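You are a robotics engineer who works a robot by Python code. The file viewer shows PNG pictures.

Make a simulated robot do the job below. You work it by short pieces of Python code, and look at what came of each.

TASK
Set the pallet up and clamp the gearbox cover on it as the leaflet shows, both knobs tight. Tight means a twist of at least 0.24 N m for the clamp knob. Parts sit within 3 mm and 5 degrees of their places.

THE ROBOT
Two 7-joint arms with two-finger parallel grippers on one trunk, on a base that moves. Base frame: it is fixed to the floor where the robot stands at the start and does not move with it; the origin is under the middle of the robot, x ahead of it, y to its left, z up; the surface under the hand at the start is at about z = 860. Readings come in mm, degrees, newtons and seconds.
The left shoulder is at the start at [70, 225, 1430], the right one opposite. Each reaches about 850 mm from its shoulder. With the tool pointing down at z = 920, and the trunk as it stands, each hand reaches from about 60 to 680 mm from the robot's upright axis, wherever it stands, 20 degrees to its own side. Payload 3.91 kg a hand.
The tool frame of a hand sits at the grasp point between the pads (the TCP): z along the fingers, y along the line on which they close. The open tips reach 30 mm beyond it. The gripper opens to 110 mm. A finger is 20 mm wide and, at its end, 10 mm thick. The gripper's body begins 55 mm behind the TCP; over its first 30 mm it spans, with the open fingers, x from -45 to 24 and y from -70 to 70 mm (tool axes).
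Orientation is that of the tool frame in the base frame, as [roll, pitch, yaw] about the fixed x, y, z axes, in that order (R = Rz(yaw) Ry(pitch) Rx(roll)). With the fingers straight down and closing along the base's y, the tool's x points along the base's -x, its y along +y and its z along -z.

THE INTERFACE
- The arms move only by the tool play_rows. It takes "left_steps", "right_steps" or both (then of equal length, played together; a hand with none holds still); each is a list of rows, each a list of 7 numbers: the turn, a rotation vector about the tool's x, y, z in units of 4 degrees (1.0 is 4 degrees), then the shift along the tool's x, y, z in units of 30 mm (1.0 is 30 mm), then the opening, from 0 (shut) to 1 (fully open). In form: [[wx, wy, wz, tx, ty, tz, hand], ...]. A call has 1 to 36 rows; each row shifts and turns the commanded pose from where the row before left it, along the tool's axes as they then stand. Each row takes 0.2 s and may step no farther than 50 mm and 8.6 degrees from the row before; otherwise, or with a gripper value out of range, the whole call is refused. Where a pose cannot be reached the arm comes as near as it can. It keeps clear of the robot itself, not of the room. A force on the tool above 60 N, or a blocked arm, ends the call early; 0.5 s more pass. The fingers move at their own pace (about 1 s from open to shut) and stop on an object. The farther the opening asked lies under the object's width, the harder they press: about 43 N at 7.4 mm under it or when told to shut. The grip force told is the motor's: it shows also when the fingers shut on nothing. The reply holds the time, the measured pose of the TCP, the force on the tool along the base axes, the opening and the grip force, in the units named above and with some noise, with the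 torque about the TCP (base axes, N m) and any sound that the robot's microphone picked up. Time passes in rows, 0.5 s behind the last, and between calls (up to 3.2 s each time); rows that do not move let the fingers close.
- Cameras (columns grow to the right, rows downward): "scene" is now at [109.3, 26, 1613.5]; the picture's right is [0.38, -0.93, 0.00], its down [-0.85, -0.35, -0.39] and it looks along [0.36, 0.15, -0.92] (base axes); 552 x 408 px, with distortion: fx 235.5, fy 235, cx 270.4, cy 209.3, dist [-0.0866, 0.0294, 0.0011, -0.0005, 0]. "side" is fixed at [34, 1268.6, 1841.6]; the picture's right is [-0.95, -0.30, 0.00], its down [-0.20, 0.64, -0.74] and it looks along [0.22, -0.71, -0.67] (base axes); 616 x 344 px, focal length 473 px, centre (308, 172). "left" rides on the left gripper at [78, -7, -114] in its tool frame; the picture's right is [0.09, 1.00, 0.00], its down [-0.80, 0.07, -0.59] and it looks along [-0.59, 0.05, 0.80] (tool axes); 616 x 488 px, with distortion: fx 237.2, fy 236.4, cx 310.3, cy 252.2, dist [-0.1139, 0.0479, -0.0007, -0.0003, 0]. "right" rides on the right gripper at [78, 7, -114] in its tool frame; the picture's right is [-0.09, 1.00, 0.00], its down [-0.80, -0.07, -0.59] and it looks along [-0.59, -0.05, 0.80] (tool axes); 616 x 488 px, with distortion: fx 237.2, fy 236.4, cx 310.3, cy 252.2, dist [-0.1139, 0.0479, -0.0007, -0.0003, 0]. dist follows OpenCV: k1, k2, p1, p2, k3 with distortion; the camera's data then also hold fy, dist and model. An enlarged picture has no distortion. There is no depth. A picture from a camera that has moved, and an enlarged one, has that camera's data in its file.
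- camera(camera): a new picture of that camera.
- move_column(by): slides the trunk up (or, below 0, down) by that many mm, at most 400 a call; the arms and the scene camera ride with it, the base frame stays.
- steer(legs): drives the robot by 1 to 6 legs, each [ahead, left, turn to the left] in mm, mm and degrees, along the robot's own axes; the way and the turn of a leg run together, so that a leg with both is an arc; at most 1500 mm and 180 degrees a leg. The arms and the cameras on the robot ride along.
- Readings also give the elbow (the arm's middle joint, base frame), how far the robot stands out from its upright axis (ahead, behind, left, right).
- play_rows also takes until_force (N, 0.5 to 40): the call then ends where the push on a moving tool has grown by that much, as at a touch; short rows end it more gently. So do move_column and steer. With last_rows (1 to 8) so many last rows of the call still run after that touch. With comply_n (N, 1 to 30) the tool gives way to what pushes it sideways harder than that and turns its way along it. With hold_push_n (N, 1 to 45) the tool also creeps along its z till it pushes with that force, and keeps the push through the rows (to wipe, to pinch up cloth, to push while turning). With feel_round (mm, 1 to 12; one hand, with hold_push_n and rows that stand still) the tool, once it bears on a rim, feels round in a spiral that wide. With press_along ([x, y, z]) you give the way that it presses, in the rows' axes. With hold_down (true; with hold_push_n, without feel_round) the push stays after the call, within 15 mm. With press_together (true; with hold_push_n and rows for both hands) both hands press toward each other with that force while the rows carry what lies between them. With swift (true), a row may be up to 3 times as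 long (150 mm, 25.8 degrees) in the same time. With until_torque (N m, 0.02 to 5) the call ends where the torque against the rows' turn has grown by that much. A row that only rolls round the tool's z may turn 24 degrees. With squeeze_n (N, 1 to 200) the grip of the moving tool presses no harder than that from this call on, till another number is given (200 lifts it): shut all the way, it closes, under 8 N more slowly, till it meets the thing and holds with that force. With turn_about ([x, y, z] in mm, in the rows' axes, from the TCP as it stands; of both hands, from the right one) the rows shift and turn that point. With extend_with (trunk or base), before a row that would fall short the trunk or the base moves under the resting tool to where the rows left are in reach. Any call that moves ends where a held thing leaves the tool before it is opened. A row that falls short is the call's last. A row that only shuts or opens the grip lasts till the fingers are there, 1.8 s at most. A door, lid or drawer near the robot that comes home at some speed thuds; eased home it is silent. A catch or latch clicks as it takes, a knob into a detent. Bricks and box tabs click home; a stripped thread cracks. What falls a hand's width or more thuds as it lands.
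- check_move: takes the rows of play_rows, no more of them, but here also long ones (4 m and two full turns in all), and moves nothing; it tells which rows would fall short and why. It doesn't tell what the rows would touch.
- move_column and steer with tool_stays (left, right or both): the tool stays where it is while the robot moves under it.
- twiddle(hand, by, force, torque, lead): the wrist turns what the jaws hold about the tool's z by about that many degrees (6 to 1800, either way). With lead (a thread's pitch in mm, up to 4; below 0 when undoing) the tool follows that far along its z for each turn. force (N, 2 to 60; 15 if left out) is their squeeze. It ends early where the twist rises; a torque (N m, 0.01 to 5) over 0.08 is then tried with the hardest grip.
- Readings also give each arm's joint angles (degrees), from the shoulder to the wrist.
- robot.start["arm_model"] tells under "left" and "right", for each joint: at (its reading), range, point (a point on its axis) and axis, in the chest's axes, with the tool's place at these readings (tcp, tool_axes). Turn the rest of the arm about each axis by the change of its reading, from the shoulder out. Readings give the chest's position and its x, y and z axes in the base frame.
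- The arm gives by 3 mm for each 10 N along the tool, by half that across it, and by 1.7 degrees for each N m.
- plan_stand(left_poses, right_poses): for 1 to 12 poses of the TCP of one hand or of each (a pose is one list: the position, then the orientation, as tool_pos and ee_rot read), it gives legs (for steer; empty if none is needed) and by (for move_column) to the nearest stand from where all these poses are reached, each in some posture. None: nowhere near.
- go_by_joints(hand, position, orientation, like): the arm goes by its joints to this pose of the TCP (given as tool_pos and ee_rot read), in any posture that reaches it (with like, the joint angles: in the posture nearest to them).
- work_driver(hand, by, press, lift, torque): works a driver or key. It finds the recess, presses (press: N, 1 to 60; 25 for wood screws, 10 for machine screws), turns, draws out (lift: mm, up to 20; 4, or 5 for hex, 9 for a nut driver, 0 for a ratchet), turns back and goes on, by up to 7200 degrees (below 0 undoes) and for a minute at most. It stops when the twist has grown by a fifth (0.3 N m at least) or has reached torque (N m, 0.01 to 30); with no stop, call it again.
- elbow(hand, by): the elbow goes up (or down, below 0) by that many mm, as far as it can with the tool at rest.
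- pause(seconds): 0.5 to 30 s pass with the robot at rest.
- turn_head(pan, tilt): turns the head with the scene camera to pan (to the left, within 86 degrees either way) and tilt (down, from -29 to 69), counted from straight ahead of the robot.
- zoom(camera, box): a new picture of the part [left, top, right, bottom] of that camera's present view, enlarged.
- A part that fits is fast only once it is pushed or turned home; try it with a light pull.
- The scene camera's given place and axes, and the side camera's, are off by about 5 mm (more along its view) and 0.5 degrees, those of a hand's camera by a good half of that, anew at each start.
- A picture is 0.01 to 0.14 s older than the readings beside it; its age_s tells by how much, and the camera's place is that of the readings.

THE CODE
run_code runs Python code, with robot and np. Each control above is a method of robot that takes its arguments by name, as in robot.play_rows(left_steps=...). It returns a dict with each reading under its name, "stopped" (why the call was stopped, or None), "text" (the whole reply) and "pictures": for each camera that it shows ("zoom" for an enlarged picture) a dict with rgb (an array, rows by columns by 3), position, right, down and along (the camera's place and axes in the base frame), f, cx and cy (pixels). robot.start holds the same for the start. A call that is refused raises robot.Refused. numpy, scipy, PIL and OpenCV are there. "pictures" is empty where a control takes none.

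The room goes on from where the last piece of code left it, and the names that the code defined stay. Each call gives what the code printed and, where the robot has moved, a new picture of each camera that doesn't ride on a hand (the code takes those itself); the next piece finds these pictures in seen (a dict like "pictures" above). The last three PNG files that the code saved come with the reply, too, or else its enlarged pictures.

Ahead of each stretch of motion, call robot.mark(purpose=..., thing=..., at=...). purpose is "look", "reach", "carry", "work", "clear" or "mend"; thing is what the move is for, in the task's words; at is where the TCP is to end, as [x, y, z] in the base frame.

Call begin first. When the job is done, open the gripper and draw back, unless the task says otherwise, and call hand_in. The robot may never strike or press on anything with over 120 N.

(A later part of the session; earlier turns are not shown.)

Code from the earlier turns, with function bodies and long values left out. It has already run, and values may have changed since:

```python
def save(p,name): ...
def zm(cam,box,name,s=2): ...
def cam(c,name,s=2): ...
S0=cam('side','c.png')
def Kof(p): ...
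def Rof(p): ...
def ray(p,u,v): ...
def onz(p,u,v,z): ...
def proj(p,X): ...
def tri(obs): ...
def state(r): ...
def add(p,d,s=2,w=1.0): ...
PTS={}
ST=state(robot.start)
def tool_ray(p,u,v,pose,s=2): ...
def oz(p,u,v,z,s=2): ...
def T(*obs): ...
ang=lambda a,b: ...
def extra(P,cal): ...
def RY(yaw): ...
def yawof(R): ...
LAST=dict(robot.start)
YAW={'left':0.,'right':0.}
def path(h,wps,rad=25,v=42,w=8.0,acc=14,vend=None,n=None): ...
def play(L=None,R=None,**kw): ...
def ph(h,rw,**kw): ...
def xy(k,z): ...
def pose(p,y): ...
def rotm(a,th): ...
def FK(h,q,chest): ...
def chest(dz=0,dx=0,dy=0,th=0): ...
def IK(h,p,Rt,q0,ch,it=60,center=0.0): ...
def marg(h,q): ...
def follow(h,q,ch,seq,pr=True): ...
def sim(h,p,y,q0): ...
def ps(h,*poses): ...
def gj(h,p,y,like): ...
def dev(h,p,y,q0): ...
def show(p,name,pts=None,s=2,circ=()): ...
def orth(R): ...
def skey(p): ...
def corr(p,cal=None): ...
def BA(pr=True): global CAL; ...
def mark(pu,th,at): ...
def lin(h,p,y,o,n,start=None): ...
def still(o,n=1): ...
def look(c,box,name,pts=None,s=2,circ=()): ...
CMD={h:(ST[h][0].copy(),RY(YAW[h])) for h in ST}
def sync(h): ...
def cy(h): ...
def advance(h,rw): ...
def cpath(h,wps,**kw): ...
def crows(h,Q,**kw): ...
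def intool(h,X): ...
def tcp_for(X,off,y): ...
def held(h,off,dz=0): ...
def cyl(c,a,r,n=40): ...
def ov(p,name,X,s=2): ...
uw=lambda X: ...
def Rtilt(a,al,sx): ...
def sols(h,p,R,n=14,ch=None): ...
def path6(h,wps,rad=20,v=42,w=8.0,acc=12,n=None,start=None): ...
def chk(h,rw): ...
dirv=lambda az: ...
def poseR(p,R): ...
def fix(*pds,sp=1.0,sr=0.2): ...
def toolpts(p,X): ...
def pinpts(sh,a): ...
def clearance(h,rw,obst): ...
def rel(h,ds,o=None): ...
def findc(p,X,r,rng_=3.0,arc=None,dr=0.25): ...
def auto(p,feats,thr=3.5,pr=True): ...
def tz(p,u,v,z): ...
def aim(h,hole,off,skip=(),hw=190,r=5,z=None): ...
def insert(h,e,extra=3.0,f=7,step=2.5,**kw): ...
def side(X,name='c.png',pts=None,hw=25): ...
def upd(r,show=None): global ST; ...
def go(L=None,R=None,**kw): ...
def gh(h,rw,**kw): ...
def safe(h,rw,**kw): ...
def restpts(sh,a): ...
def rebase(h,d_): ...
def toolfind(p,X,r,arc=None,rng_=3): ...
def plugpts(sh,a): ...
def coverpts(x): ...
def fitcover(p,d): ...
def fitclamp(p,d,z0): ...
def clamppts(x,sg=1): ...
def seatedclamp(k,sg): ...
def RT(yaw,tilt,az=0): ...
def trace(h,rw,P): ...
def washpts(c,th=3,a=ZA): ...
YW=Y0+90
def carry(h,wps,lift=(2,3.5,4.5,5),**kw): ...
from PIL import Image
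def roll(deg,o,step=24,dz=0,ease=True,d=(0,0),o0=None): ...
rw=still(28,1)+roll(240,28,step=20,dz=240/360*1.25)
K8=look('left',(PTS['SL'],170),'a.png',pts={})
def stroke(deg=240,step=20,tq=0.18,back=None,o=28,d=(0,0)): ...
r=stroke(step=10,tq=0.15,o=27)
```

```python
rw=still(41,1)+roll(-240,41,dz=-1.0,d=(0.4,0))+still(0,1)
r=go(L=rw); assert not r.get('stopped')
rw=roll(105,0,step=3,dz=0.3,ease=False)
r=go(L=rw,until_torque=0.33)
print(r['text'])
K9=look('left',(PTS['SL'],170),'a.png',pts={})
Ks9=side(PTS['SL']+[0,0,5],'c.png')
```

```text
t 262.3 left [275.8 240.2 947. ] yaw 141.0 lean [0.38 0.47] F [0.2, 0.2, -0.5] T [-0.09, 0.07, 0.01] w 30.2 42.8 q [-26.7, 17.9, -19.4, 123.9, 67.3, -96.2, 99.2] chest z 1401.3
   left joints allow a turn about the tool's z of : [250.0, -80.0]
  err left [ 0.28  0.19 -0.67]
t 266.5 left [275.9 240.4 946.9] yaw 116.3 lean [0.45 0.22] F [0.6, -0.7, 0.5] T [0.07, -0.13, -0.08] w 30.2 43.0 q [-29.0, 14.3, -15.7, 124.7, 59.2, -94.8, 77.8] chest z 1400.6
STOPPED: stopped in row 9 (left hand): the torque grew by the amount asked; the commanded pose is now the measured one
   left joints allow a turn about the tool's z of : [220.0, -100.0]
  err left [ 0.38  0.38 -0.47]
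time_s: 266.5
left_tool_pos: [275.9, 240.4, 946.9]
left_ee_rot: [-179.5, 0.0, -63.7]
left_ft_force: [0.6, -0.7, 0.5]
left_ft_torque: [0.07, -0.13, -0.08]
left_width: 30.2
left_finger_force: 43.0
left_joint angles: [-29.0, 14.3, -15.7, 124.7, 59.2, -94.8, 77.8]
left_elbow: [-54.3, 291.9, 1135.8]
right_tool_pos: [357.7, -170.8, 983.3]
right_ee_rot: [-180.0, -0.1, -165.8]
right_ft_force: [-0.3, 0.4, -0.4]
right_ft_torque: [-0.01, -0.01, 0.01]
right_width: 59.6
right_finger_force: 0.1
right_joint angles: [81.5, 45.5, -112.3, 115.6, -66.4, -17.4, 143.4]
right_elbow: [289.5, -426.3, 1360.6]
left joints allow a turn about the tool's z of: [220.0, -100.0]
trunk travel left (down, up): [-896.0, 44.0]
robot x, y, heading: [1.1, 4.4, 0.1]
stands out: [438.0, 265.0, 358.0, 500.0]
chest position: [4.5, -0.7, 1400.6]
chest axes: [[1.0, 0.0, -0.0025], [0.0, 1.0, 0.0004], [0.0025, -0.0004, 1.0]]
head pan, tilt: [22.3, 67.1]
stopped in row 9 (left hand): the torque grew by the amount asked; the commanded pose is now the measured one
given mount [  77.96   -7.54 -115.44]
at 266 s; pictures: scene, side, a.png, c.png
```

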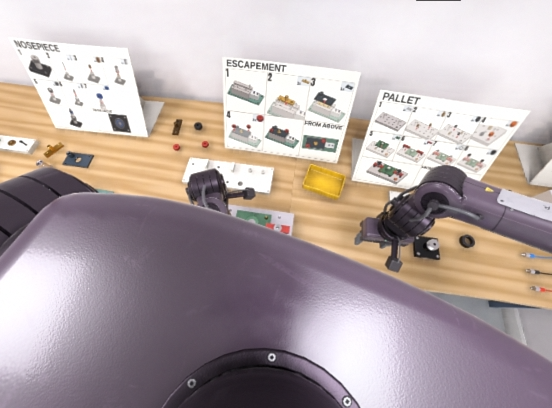

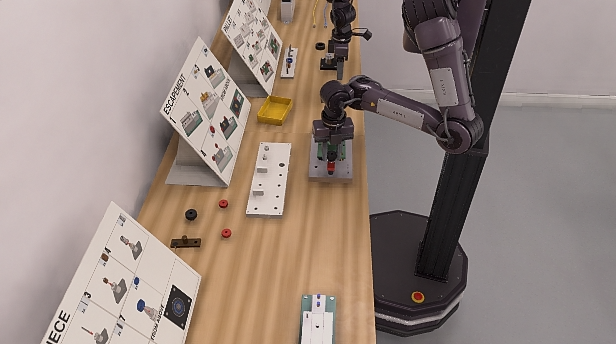

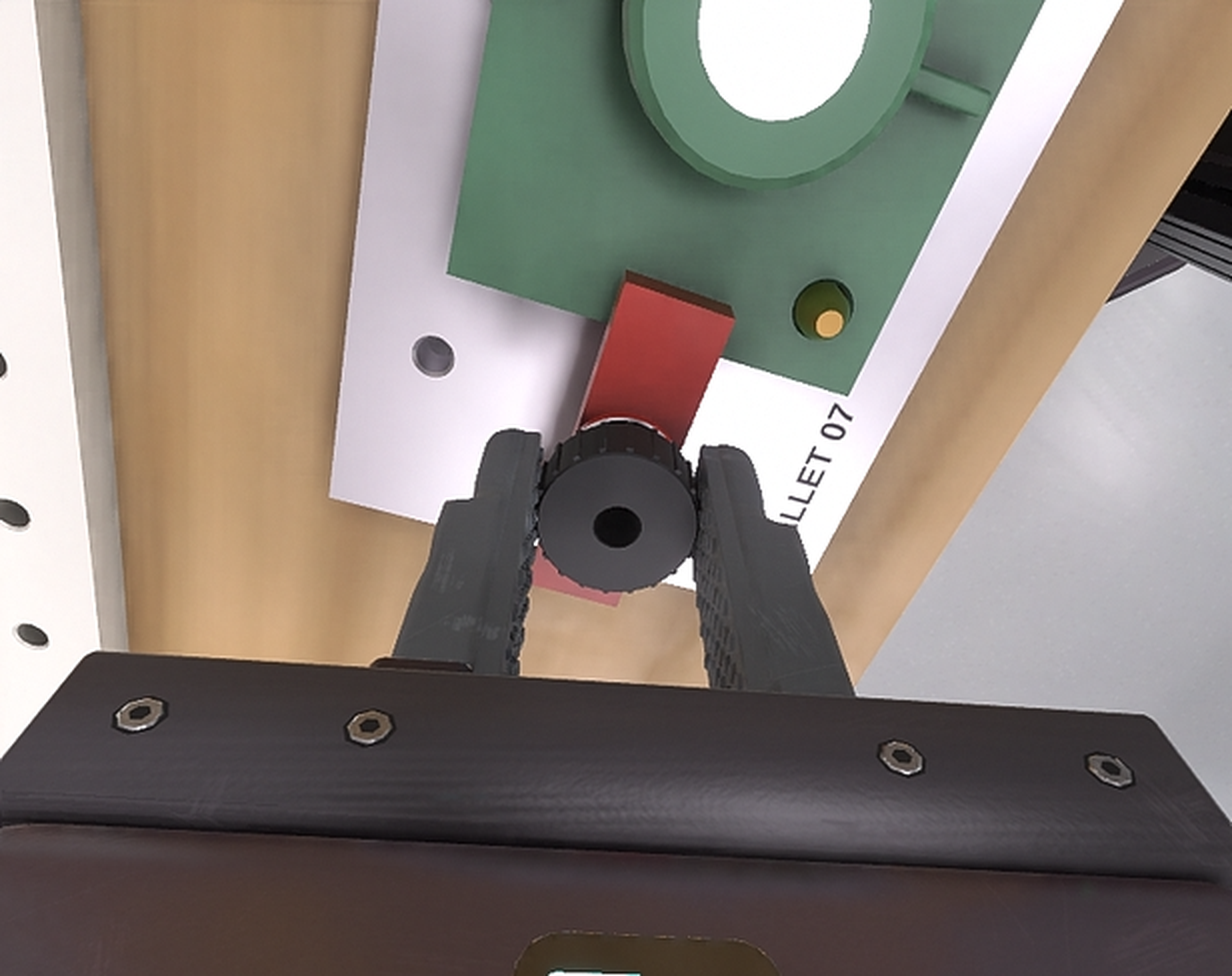

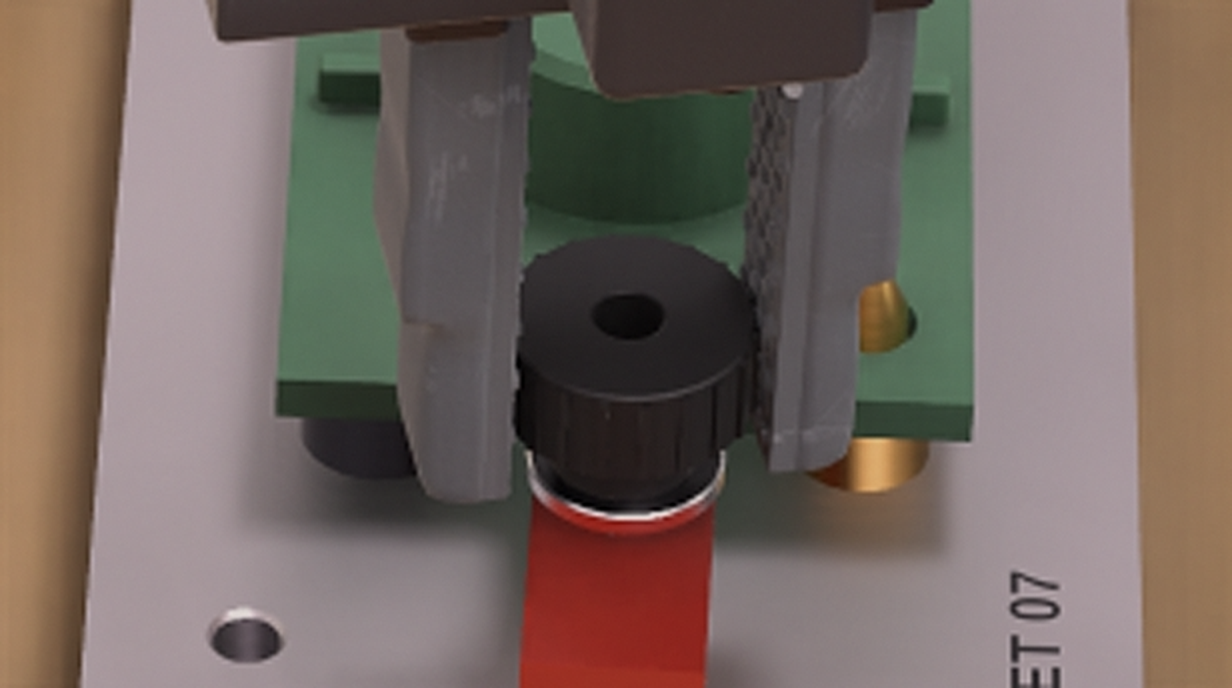

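```python
rw=roll(4.5,0,step=1.5,ease=False)+still(0,1)
r=go(L=rw,until_torque=0.7)
print([robot.camera(camera='left').get('left_ft_torque') for i in range(5)])
print([l for l in r['text'].split('\n') if 'sound' in l or 'heard' in l])
Ks9=side(PTS['SL']+[0,0,5],'c.png')
```

```text
t 268.1 left [275.9 240.4 946.9] yaw 112.6 lean [0.41 0.06] F [-2.8, 0.4, 0.8] T [-0.18, 0.0, 0.36] w 30.2 43.4 q [-29.1, 13.8, -15.1, 124.7, 57.9, -94.8, 74.7] chest z 1400.6
   left joints allow a turn about the tool's z of : [220.0, -110.0]
  err left [0. 0. 0.]
[None, None, None, None, None]
[]
at 268 s; pictures: scene, side, c.png
```

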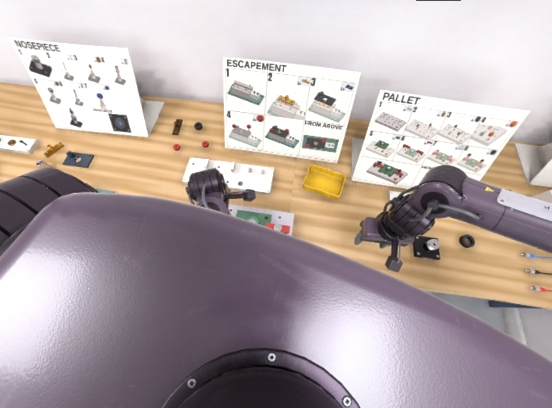

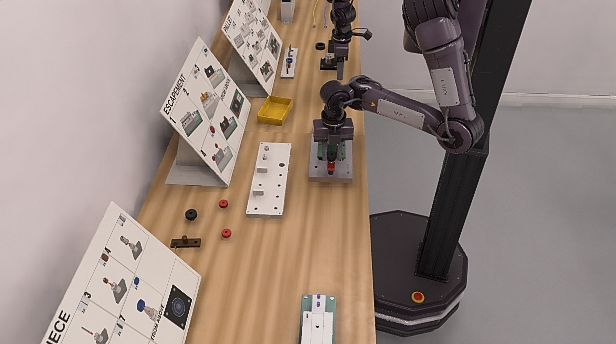

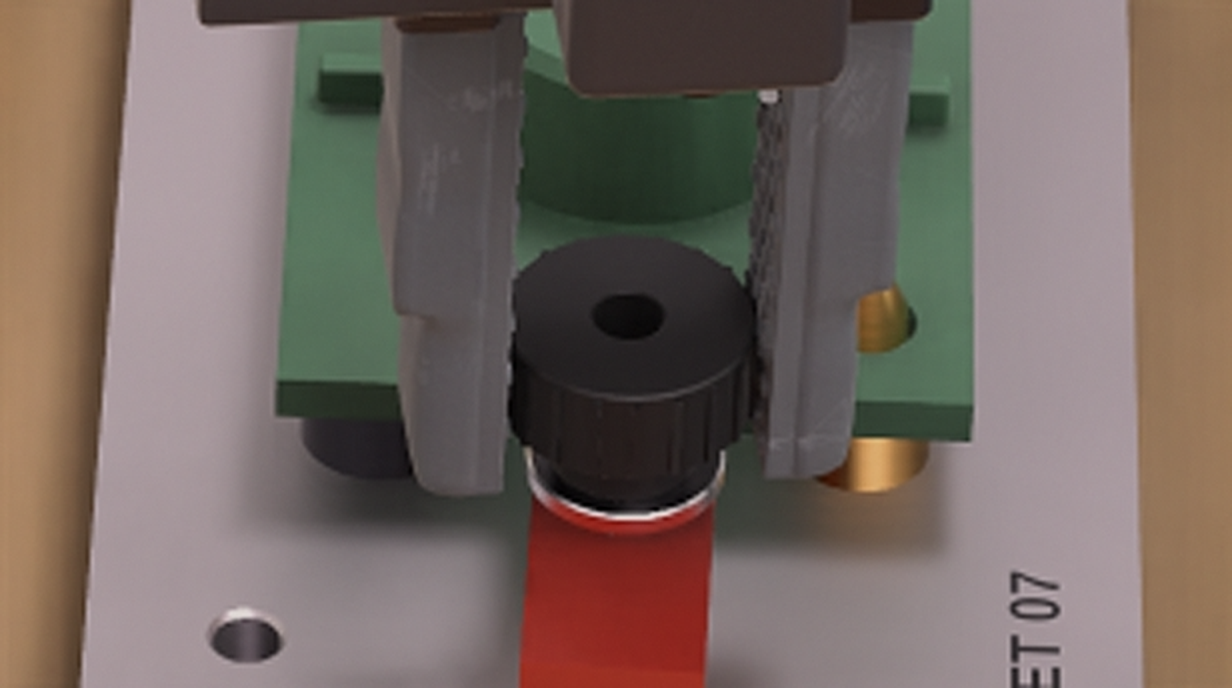

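```python
def avg(X,hw=12,n=8,g=0.45,name='c.png'):
    u,v=proj(corr(S0),X)[0]; box=[int(u-hw),int(v-hw*.56),int(u+hw),int(v+hw*.56)]
    ps=[robot.zoom(camera='side',box=box)['pictures']['zoom'] for i in range(n)]
    im=np.mean([np.asarray(p['rgb'],float) for p in ps],0); im=(255*(im/255)**g).astype(np.uint8)
    p=ps[0]; p['cam']='side'; p['pose']=None; p['rgb']=im
    Image.fromarray(im).resize((im.shape[1]*2,im.shape[0]*2),Image.BICUBIC).save(name); return p
A=avg(PTS['SL']+[0,0,-5])
```

```text
at 268 s; pictures: c.png
```

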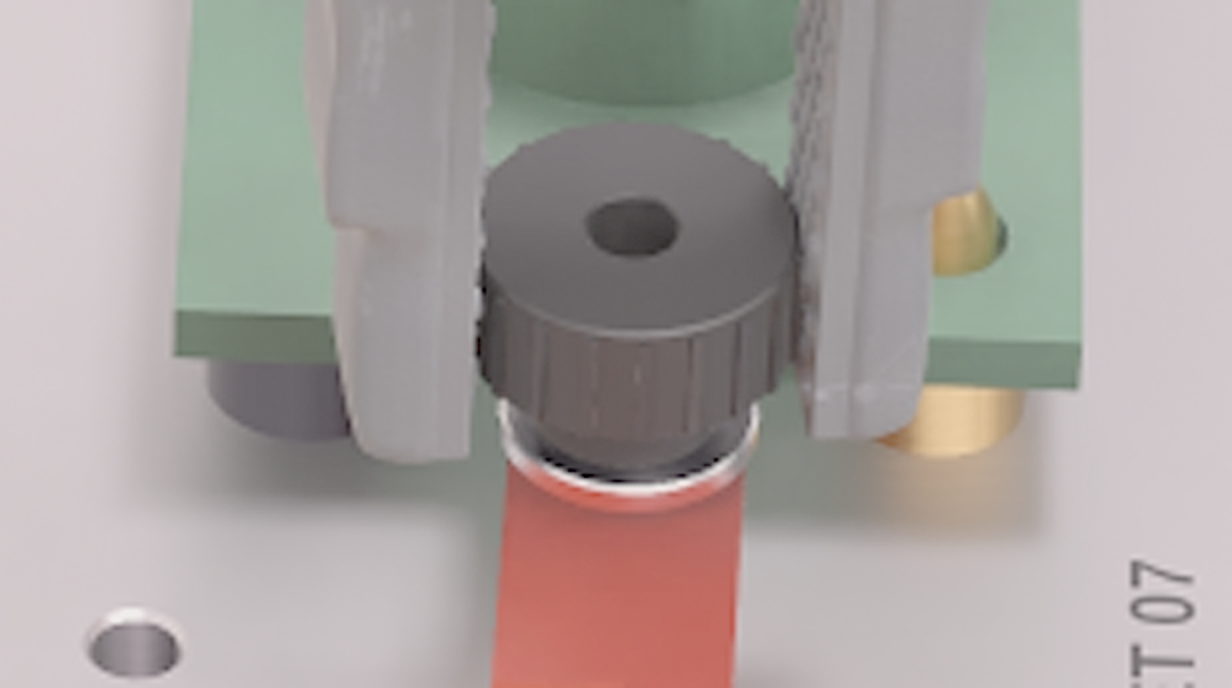

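```python
t=CMD['left'][0]; k1=PTS['k1']
for yw in (70,85):
  for z in (995,985,975,965,955):
    rw=path6('left',[([t[0],t[1],980],105,46),([k1[0]-30,k1[1]-25,995],yw,46),([k1[0],k1[1],z],yw,46)],rad=[15,20])
    print(yw,z,len(rw),robot.check_move(left_steps=rw)['text'][:200])
LE=np.linspace([548,391,860],[693,422,1122],60)
print(clearance('left',rw,LE))
for yw in (70,85):
    print(clearance('left',path6('left',[([t[0],t[1],980],105,46),([k1[0],k1[1],995],yw,46),([k1[0],k1[1],890],yw,46)]),LE))
B=side(k1,'c.png',hw=70)
B=side(np.array([359,-169,900.]),'b.png',hw=60)
```

```text
70 995 15 every row is in reach
70 985 15 every row is in reach
70 975 15 every row is in reach
70 965 15 every row is in reach
70 955 15 every row is in reach
85 995 15 every row is in reach
85 985 15 every row is in reach
85 975 15 every row is in reach
85 965 15 every row is in reach
85 955 15 every row is in reach
[58.09 38.63 66.63]
[49.44 32.79 59.88]
[57.15 18.39 65.55]
at 268 s; pictures: scene, side, c.png, b.png
```

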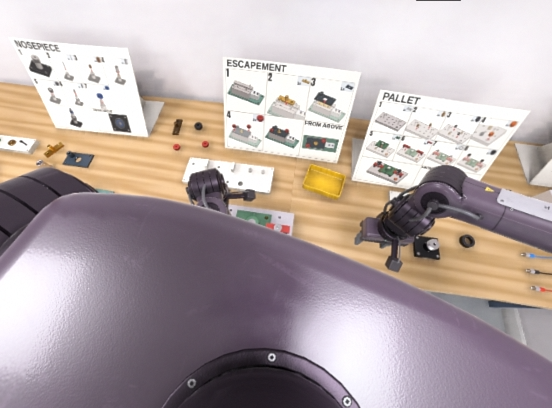

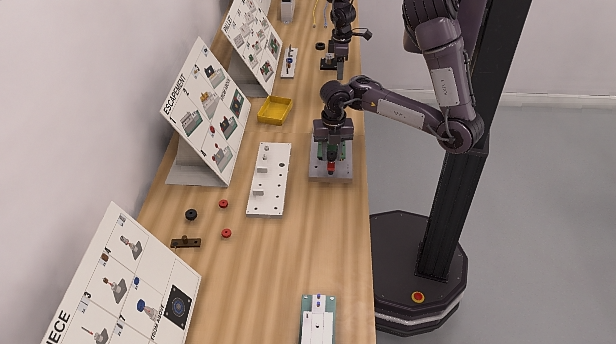

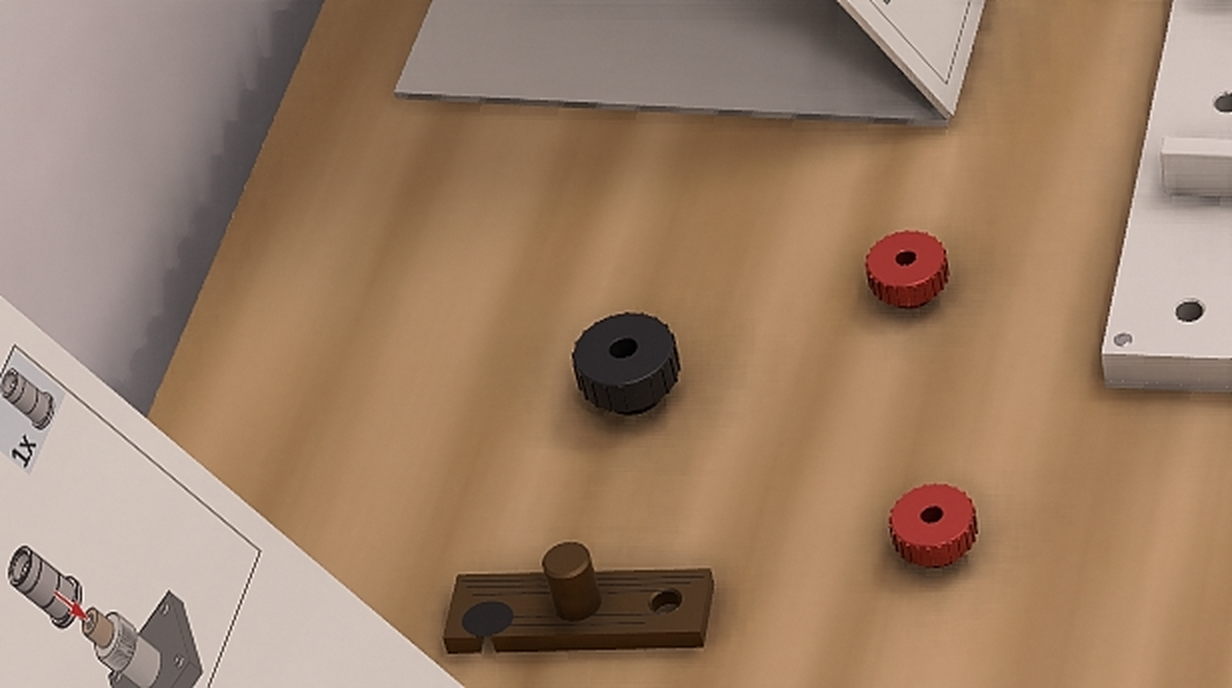

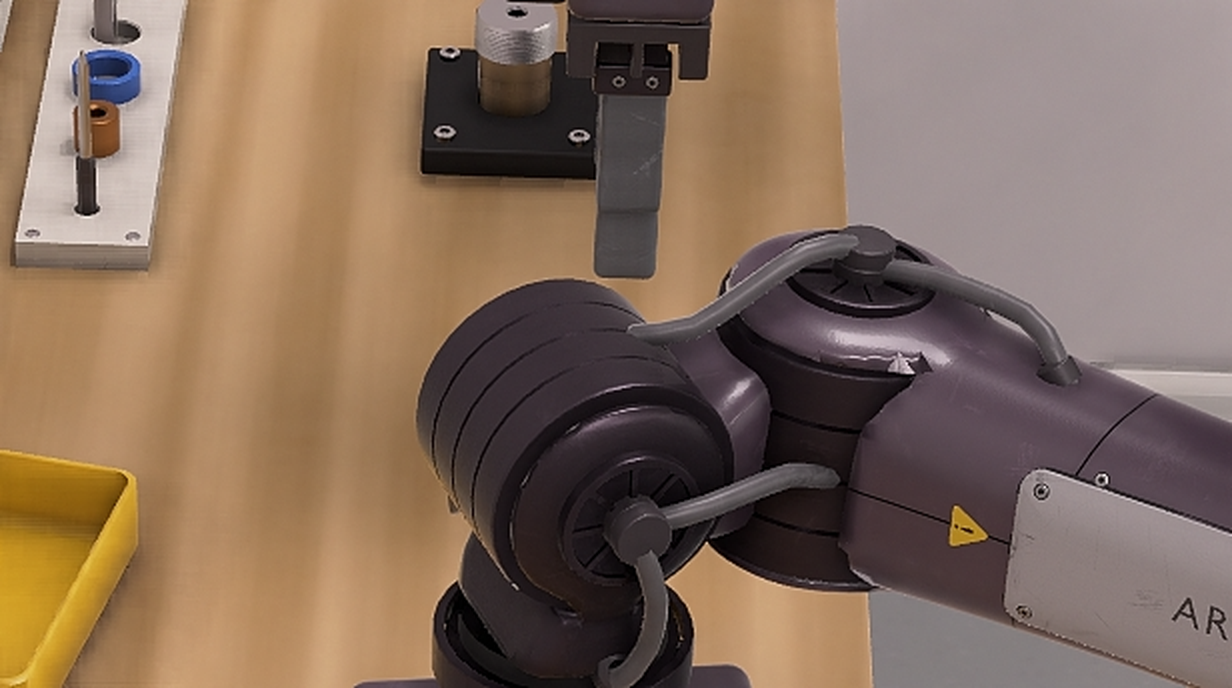

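```python
for yw in (50,70):
  for z in (945,935,925,915,905,890):
    rw=path6('left',[([t[0],t[1],980],105,46),([k1[0]-30,k1[1]-25,980],yw,46),([k1[0],k1[1],z],yw,46)],rad=[15,20])
    print(yw,z,len(rw),robot.check_move(left_steps=rw)['text'][:300])
print(oz(B,424,176,858), oz(B,595,180,858))
```

```text
50 945 15 every row is in reach
50 935 15 left hand would fall short: row 15 (row 15: the arm is stretched; short by 5.0 mm and 0.0 degrees; the last pose is in reach with the trunk moved by -50.0 mm; with extend_with the robot looks for a place from which the rows are in reach)
50 925 16 left hand would fall short: row 15, 16 (row 15: the arm is stretched; short by 3.0 mm and 0.0 degrees; the last pose is in reach with the trunk moved by -50.0 mm; with extend_with the robot looks for a place from which the rows are in reach)
50 915 16 left hand would fall short: row 15, 16 (row 15: the arm is stretched; short by 8.0 mm and 0.0 degrees; the last pose is in reach with the trunk moved by -50.0 mm; with extend_with the robot looks for a place from which the rows are in reach)
50 905 16 left hand would fall short: row 15, 16 (row 15: joint 4 at its end (1 is at the shoulder); short by 14.0 mm and 0.0 degrees; the last pose is in reach with the trunk moved by -50.0 mm; with extend_with the robot looks for a place from which the rows are in reach)
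50 890 16 left hand would fall short: row 14, 15, 16 (row 14: the arm is stretched; short by 5.0 mm and 0.0 degrees; the last pose is in reach with the trunk moved by -100.0 mm; with extend_with the robot looks for a place from which the rows are in reach)
70 945 15 every row is in reach
70 935 15 left hand would fall short: row 15 (row 15: the arm is stretched; short by 4.0 mm and 0.0 degrees; the last pose is in reach with the trunk moved by -50.0 mm; with extend_with the robot looks for a place from which the rows are in reach)
70 925 15 left hand would fall short: row 15 (row 15: the arm is stretched; short by 7.0 mm and 0.0 degrees; the last pose is in reach with the trunk moved by -50.0 mm; with extend_with the robot looks for a place from which the rows are in reach)
70 915 16 left hand would fall short: row 15, 16 (row 15: the arm is stretched; short by 8.0 mm and 0.0 degrees; the last pose is in reach with the trunk moved by -50.0 mm; with extend_with the robot looks for a place from which the rows are in reach)
70 905 16 left hand would fall short: row 15, 16 (row 15: the arm is stretched; short by 14.0 mm and 0.0 degrees; the last pose is in reach with the trunk moved by -50.0 mm; with extend_with the robot looks for a place from which the rows are in reach)
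70 890 16 left hand would fall short: row 14, 15, 16 (row 14: the arm is stretched; short by 5.0 mm and 0.0 degrees; the last pose is in reach with the trunk moved by -100.0 mm; with extend_with the robot looks for a place from which the rows are in reach)
[ 474.7  -325.93  858.  ] [ 410.86 -343.64  858.  ]
at 268 s; pictures: scene, side
```

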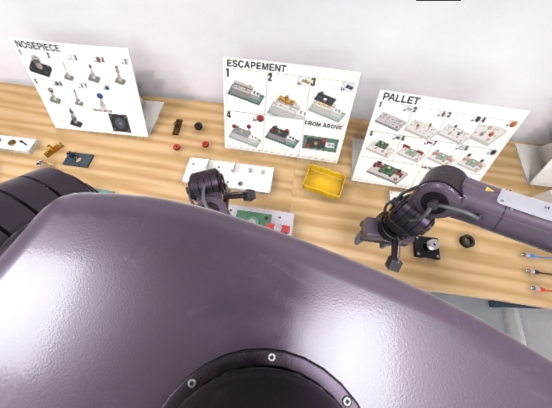

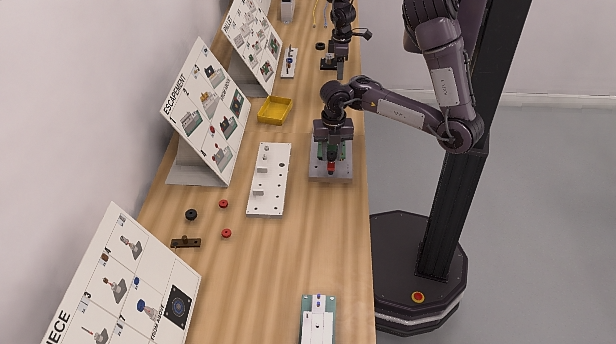

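```python
t=CMD['left'][0].copy(); R_=CMD['left'][1].copy()
mark('clear','clamp knob',t)
r=go(L=still(46,1))
mark('reach','clamp knob',[k1[0],k1[1],892])
rw=path6('left',[([t[0],t[1],990],R_,46),([k1[0],k1[1],993],66,46)],rad=[22])
r=safe('left',rw)
z0=LAST['chest position'][2]
r=robot.move_column(by=-70); upd(r,['left','right']); print(r.get('stopped'))
dzc=LAST['chest position'][2]-z0; print(dzc)
rebase('left',np.array([0,0,-70.])); rebase('right',np.array([0,0,-70.])); print(ST['left'][0]-CMD['left'][0])
K1=look('left',(k1,100),'a.png',pts={})
Ks=side(k1,'c.png')
```

```text
t 269.3 left [276.3 240.  947. ] yaw 112.1 lean [0.5 0.1] F [-0.7, -0.4, 0.3] T [0.0, 0.04, -0.03] w 46.3 0.1 q [-29.1, 13.9, -15.2, 124.8, 57.7, -94.8, 74.4] chest z 1400.8
   left_mean force : [-1.63, 0.17, 0.9]
   right_mean force : [0.0, -0.16, 0.07]
   left joints allow a turn about the tool's z of : [220.0, -110.0]
  err left [ 0.4 -0.4  0.1]
15 every row is in reach [ 81.08 128.16   0.  ]
t 273.3 left [590.9 532.7 992. ] yaw 66.2 lean [ 0.05 -0.13] F [-0.4, -0.2, 0.1] T [-0.01, -0.02, 0.01] w 46.3 0.1 q [47.1, 21.5, 20.5, 36.0, 16.8, -86.4, 20.2] chest z 1400.4
   left joints allow a turn about the tool's z of : [250.0, -180.0]
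  err left [-1.69 -0.83 -1.  ]
t 274.7 left [591.4 533.  924.4] yaw 66.2 lean [ 0.05 -0.13] F [-1.2, -0.2, -1.4] T [0.02, -0.01, 0.04] w 46.3 0.1 q [47.5, 21.4, 20.3, 35.6, 17.6, -86.2, 19.5] chest z 1331.1
t 274.7 right [ 356.  -170.1  915.1] yaw 14.2 lean [-0.1  -0.02] F [1.1, -0.1, -0.1] T [-0.01, -0.02, 0.03] w 59.6 0.0 q [81.3, 45.9, -111.9, 116.2, -66.7, -17.8, 143.6] chest z 1331.1
None
-69.30000000000018
[-1.19 -0.53  1.4 ]
given mount [  78.38   -6.81 -111.85]
at 275 s; pictures: scene, side, a.png, c.png
```

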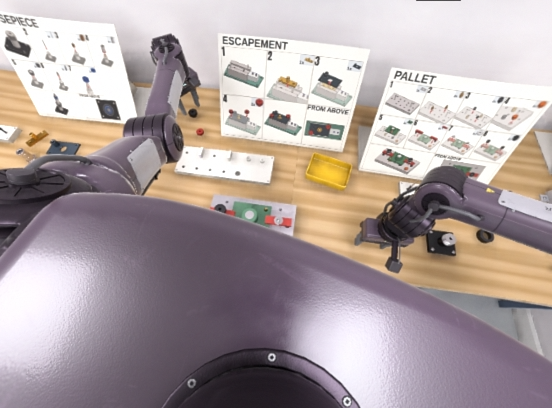

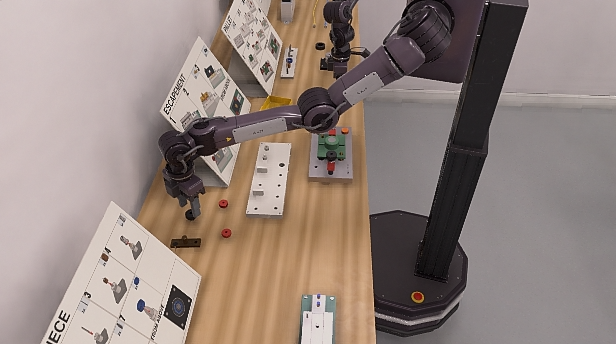

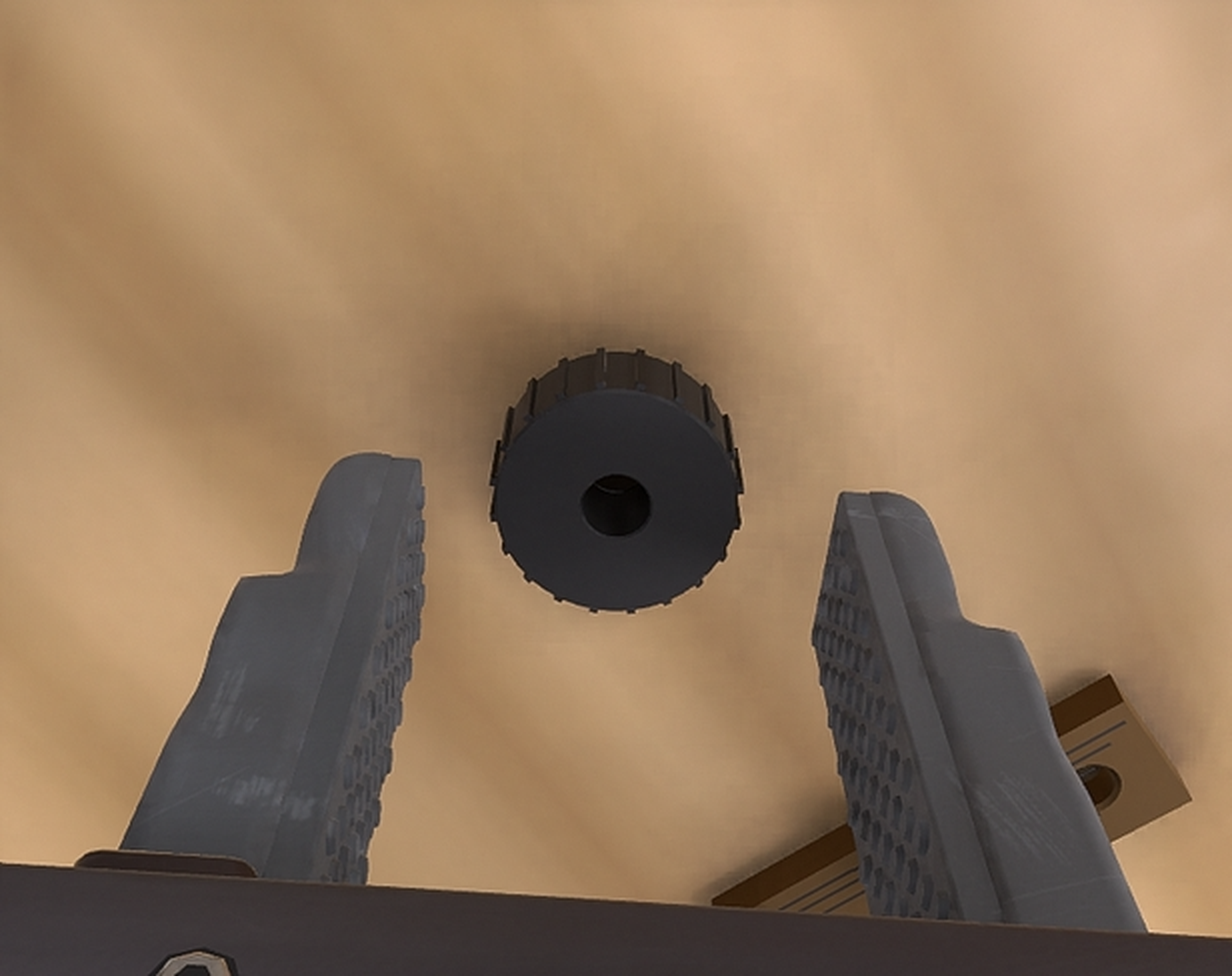

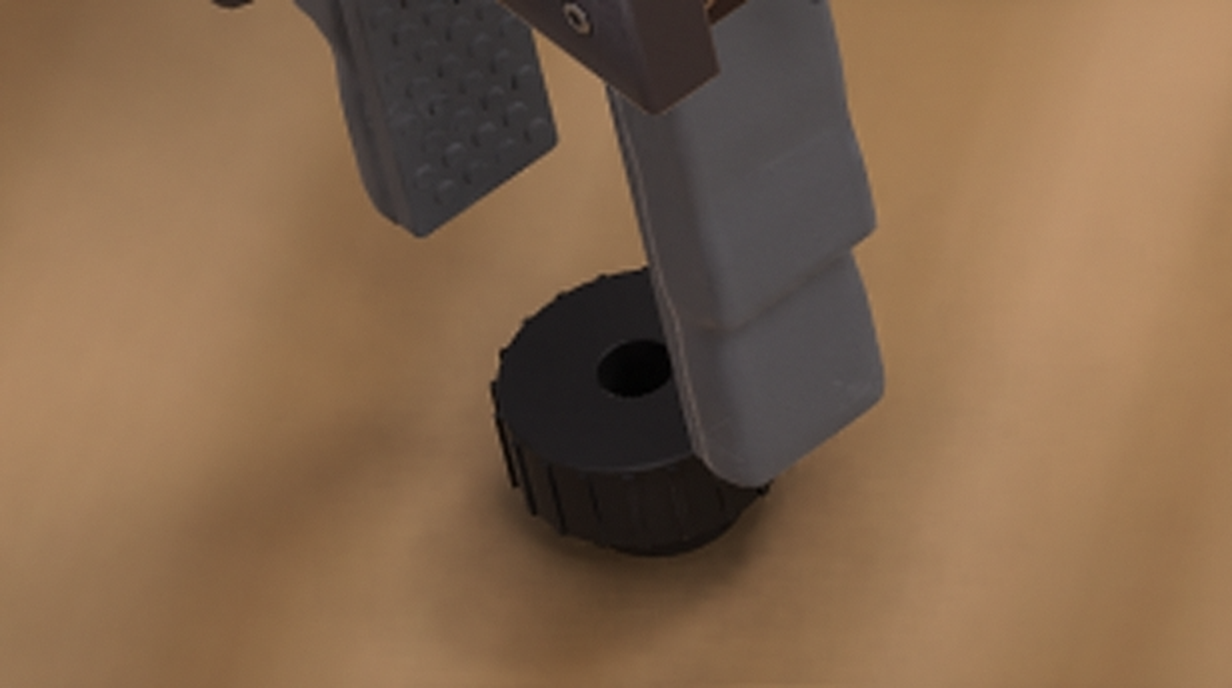

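```python
X,res=T((K1,616,505),(Ks,637,368)); print(X,res,intool('left',X))
for z in (42,43,44,45,46):
    c=tz(K1,616,505,z); print(z,c,toolfind(K1,c,15))
```

```text
[592.21 533.77 879.95] [0.55, 0.55] [-1.11 -0.35 44.45]
42 [-0.32 -0.83 42.  ] (array([-0.42, -0.88, 42.  ]), np.float64(6.26645896263607))
43 [-0.82 -0.79 43.  ] (array([-1.22, -0.84, 43.  ]), np.float64(6.162570043711945))
44 [-1.32 -0.75 44.  ] (array([-1.72, -0.7 , 44.  ]), np.float64(6.0147012486363))
45 [-1.81 -0.71 45.  ] (array([-2.26, -0.61, 45.  ]), np.float64(5.621951035508299))
46 [-2.31 -0.67 46.  ] (array([-2.86, -0.62, 46.  ]), np.float64(5.07915977654651))
at 275 s; pictures: none, as the robot has not moved
```

```python
t,R=CMD['left']; tgt=t+R@np.array([-0.9,-0.6,31.0])
mark('reach','clamp knob',tgt)
rw=path6('left',[(tgt,66,42)],acc=8)+still(0,1)
r=safe('left',rw)
K2=look('left',(k1,100),'a.png',pts={})
Ks2=side(k1,'c.png')
for z in (10,11,12,13,14): print(z,toolfind(K2,[0,0,z],15),toolfind(K2,[0,0,z],4.3))
```

```text
5 every row is in reach [387.89 332.66 409.02]
t 277.0 left [592.  533.2 892.1] yaw 66.2 lean [ 0.19 -0.3 ] F [0.9, -0.2, 0.6] T [0.0, 0.02, 0.0] w 30.0 42.8 q [50.0, 22.2, 21.5, 26.4, 15.0, -79.1, 21.1] chest z 1331.1
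   left joints allow a turn about the tool's z of : [230.0, -160.0]
  err left [-1.51 -0.91  0.1 ]
given mount [  78.2    -6.82 -113.09]
10 (array([ 1.75,  0.1 , 10.  ]), np.float64(7.340346487274992)) (array([ 1.65,  0.15, 10.  ]), np.float64(6.117514109687117))
11 (array([ 0.8 ,  0.15, 11.  ]), np.float64(7.187555991375954)) (array([ 1.05,  0.2 , 11.  ]), np.float64(6.227775242275404))
12 (array([ 0.15,  0.2 , 12.  ]), np.float64(7.196010363925475)) (array([ 0.45,  0.25, 12.  ]), np.float64(6.298497840150032))
13 (array([-0.5,  0.2, 13. ]), np.float64(6.6626360819237265)) (array([-0.15,  0.3 , 13.  ]), np.float64(6.324624926309601))
14 (array([-1.35,  0.2 , 14.  ]), np.float64(5.827008394557345)) (array([-0.75,  0.4 , 14.  ]), np.float64(6.306545840594457))
at 277 s; pictures: scene, side, a.png, c.png
```

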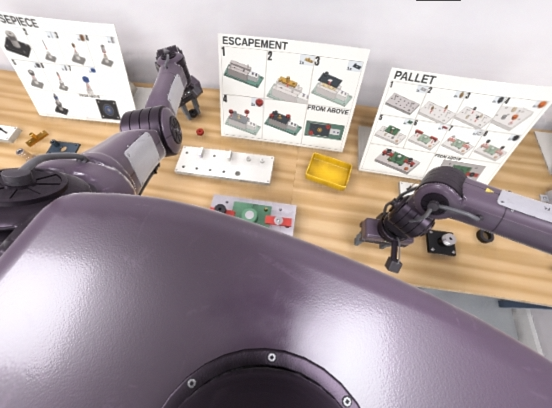

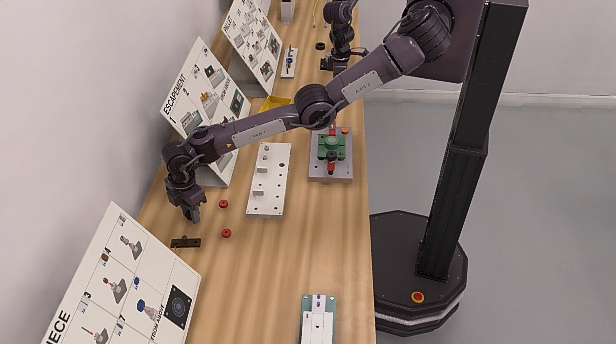

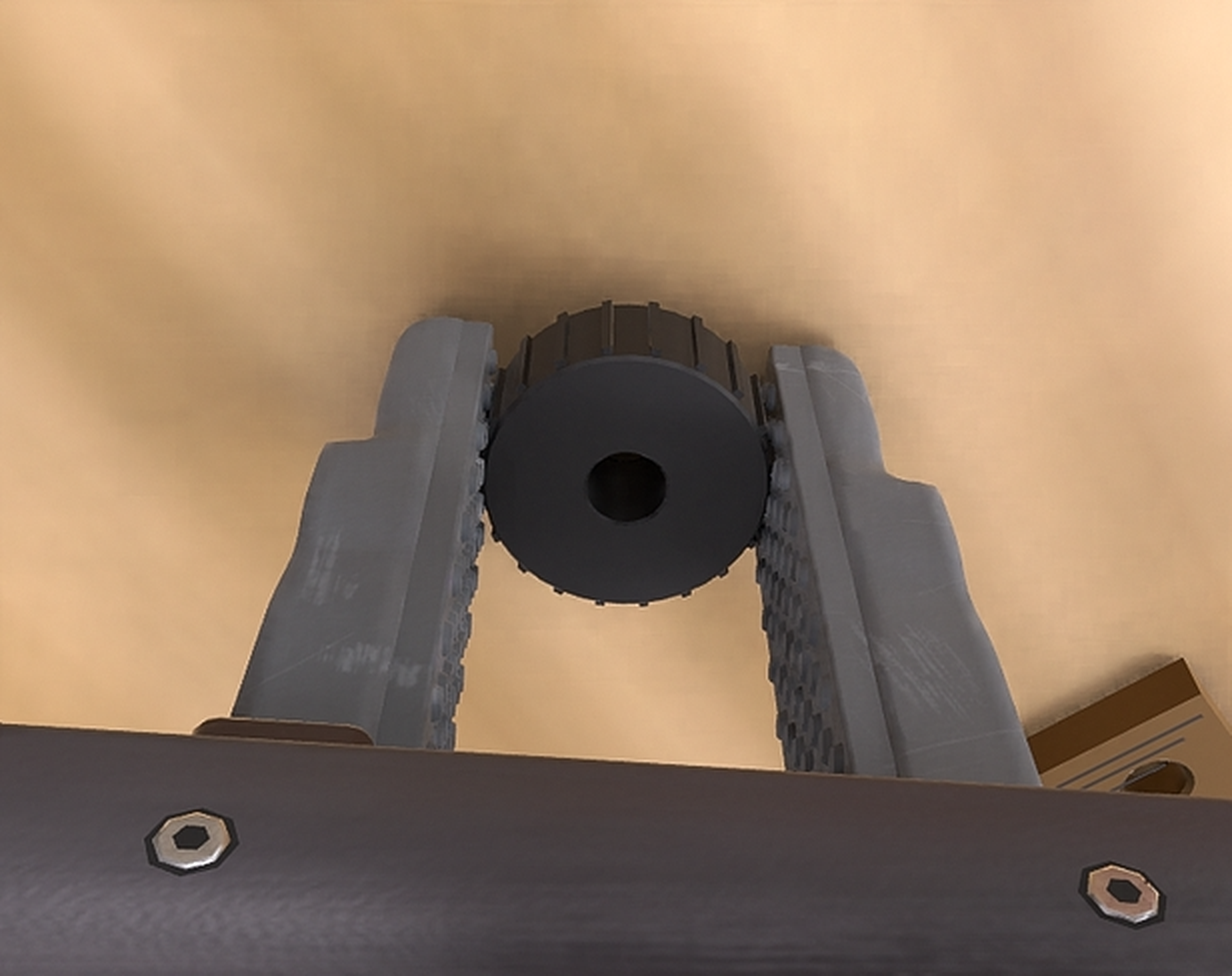

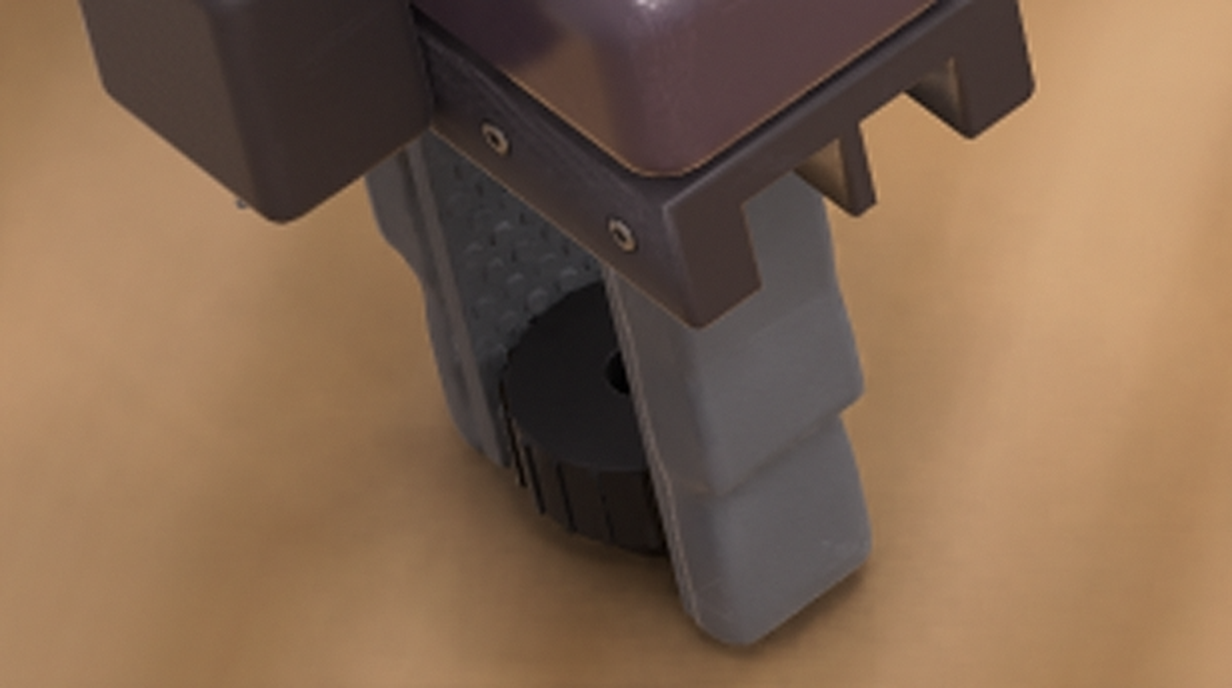

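```python
KOFF=np.array([0.5,0.1,33.7])
tg=tcp_for([PTS['SR'][0]-0.8,PTS['SR'][1],929],KOFF,YW)
mark('carry','clamp knob',tg)
r=robot.move_column(by=100); upd(r,['left','right']); assert not r.get('stopped')
rebase('left',np.array([0,0,100.])); rebase('right',np.array([0,0,100.])); print(ST['left'][0]-CMD['left'][0])
assert r['left_width']>28
rw=path6('left',[([tg[0],tg[1],986],YW,0),(tg,YW,0)],rad=[14],v=38,acc=9)+still(0,2)
r=safe('left',rw)
K3=look('left',(PTS['SR'],170),'a.png',pts={})
Ks3=side(PTS['SR']+[0,0,5],'c.png')
```

```text
t 278.7 left [591.7 534.6 990.8] yaw 66.3 lean [ 0.19 -0.3 ] F [0.3, 0.7, 0.3] T [-0.03, -0.03, 0.02] w 30.0 43.3 q [50.3, 22.1, 21.6, 25.9, 15.7, -78.8, 20.4] chest z 1431.3
t 278.7 right [ 358.5 -169.5 1013.1] yaw 14.3 lean [-0.07 -0.12] F [-0.3, -0.2, 0.3] T [-0.01, -0.01, -0.01] w 59.6 0.1 q [81.2, 45.7, -112.1, 116.0, -66.5, -17.9, 143.6] chest z 1431.3
[-1.81  0.49 -1.2 ]
21 every row is in reach [ 93.7  141.34   8.7 ]
t 283.8 left [314.5  83.3 963.4] yaw 104.1 lean [-0.05 -0.22] F [0.6, -0.6, 0.3] T [0.01, 0.01, -0.01] w 30.0 43.3 q [-4.4, 17.0, -49.7, 110.5, 59.7, -98.7, 96.2] chest z 1432.1
   left_mean force : [0.27, 0.09, -0.32]
   right_mean force : [-0.13, 0.21, -0.2]
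   left joints allow a turn about the tool's z of : [120.0, -90.0]
  err left [-0.44 -1.71  0.7 ]
given mount [  77.61   -7.94 -113.74]
at 284 s; pictures: scene, side, a.png, c.png
```

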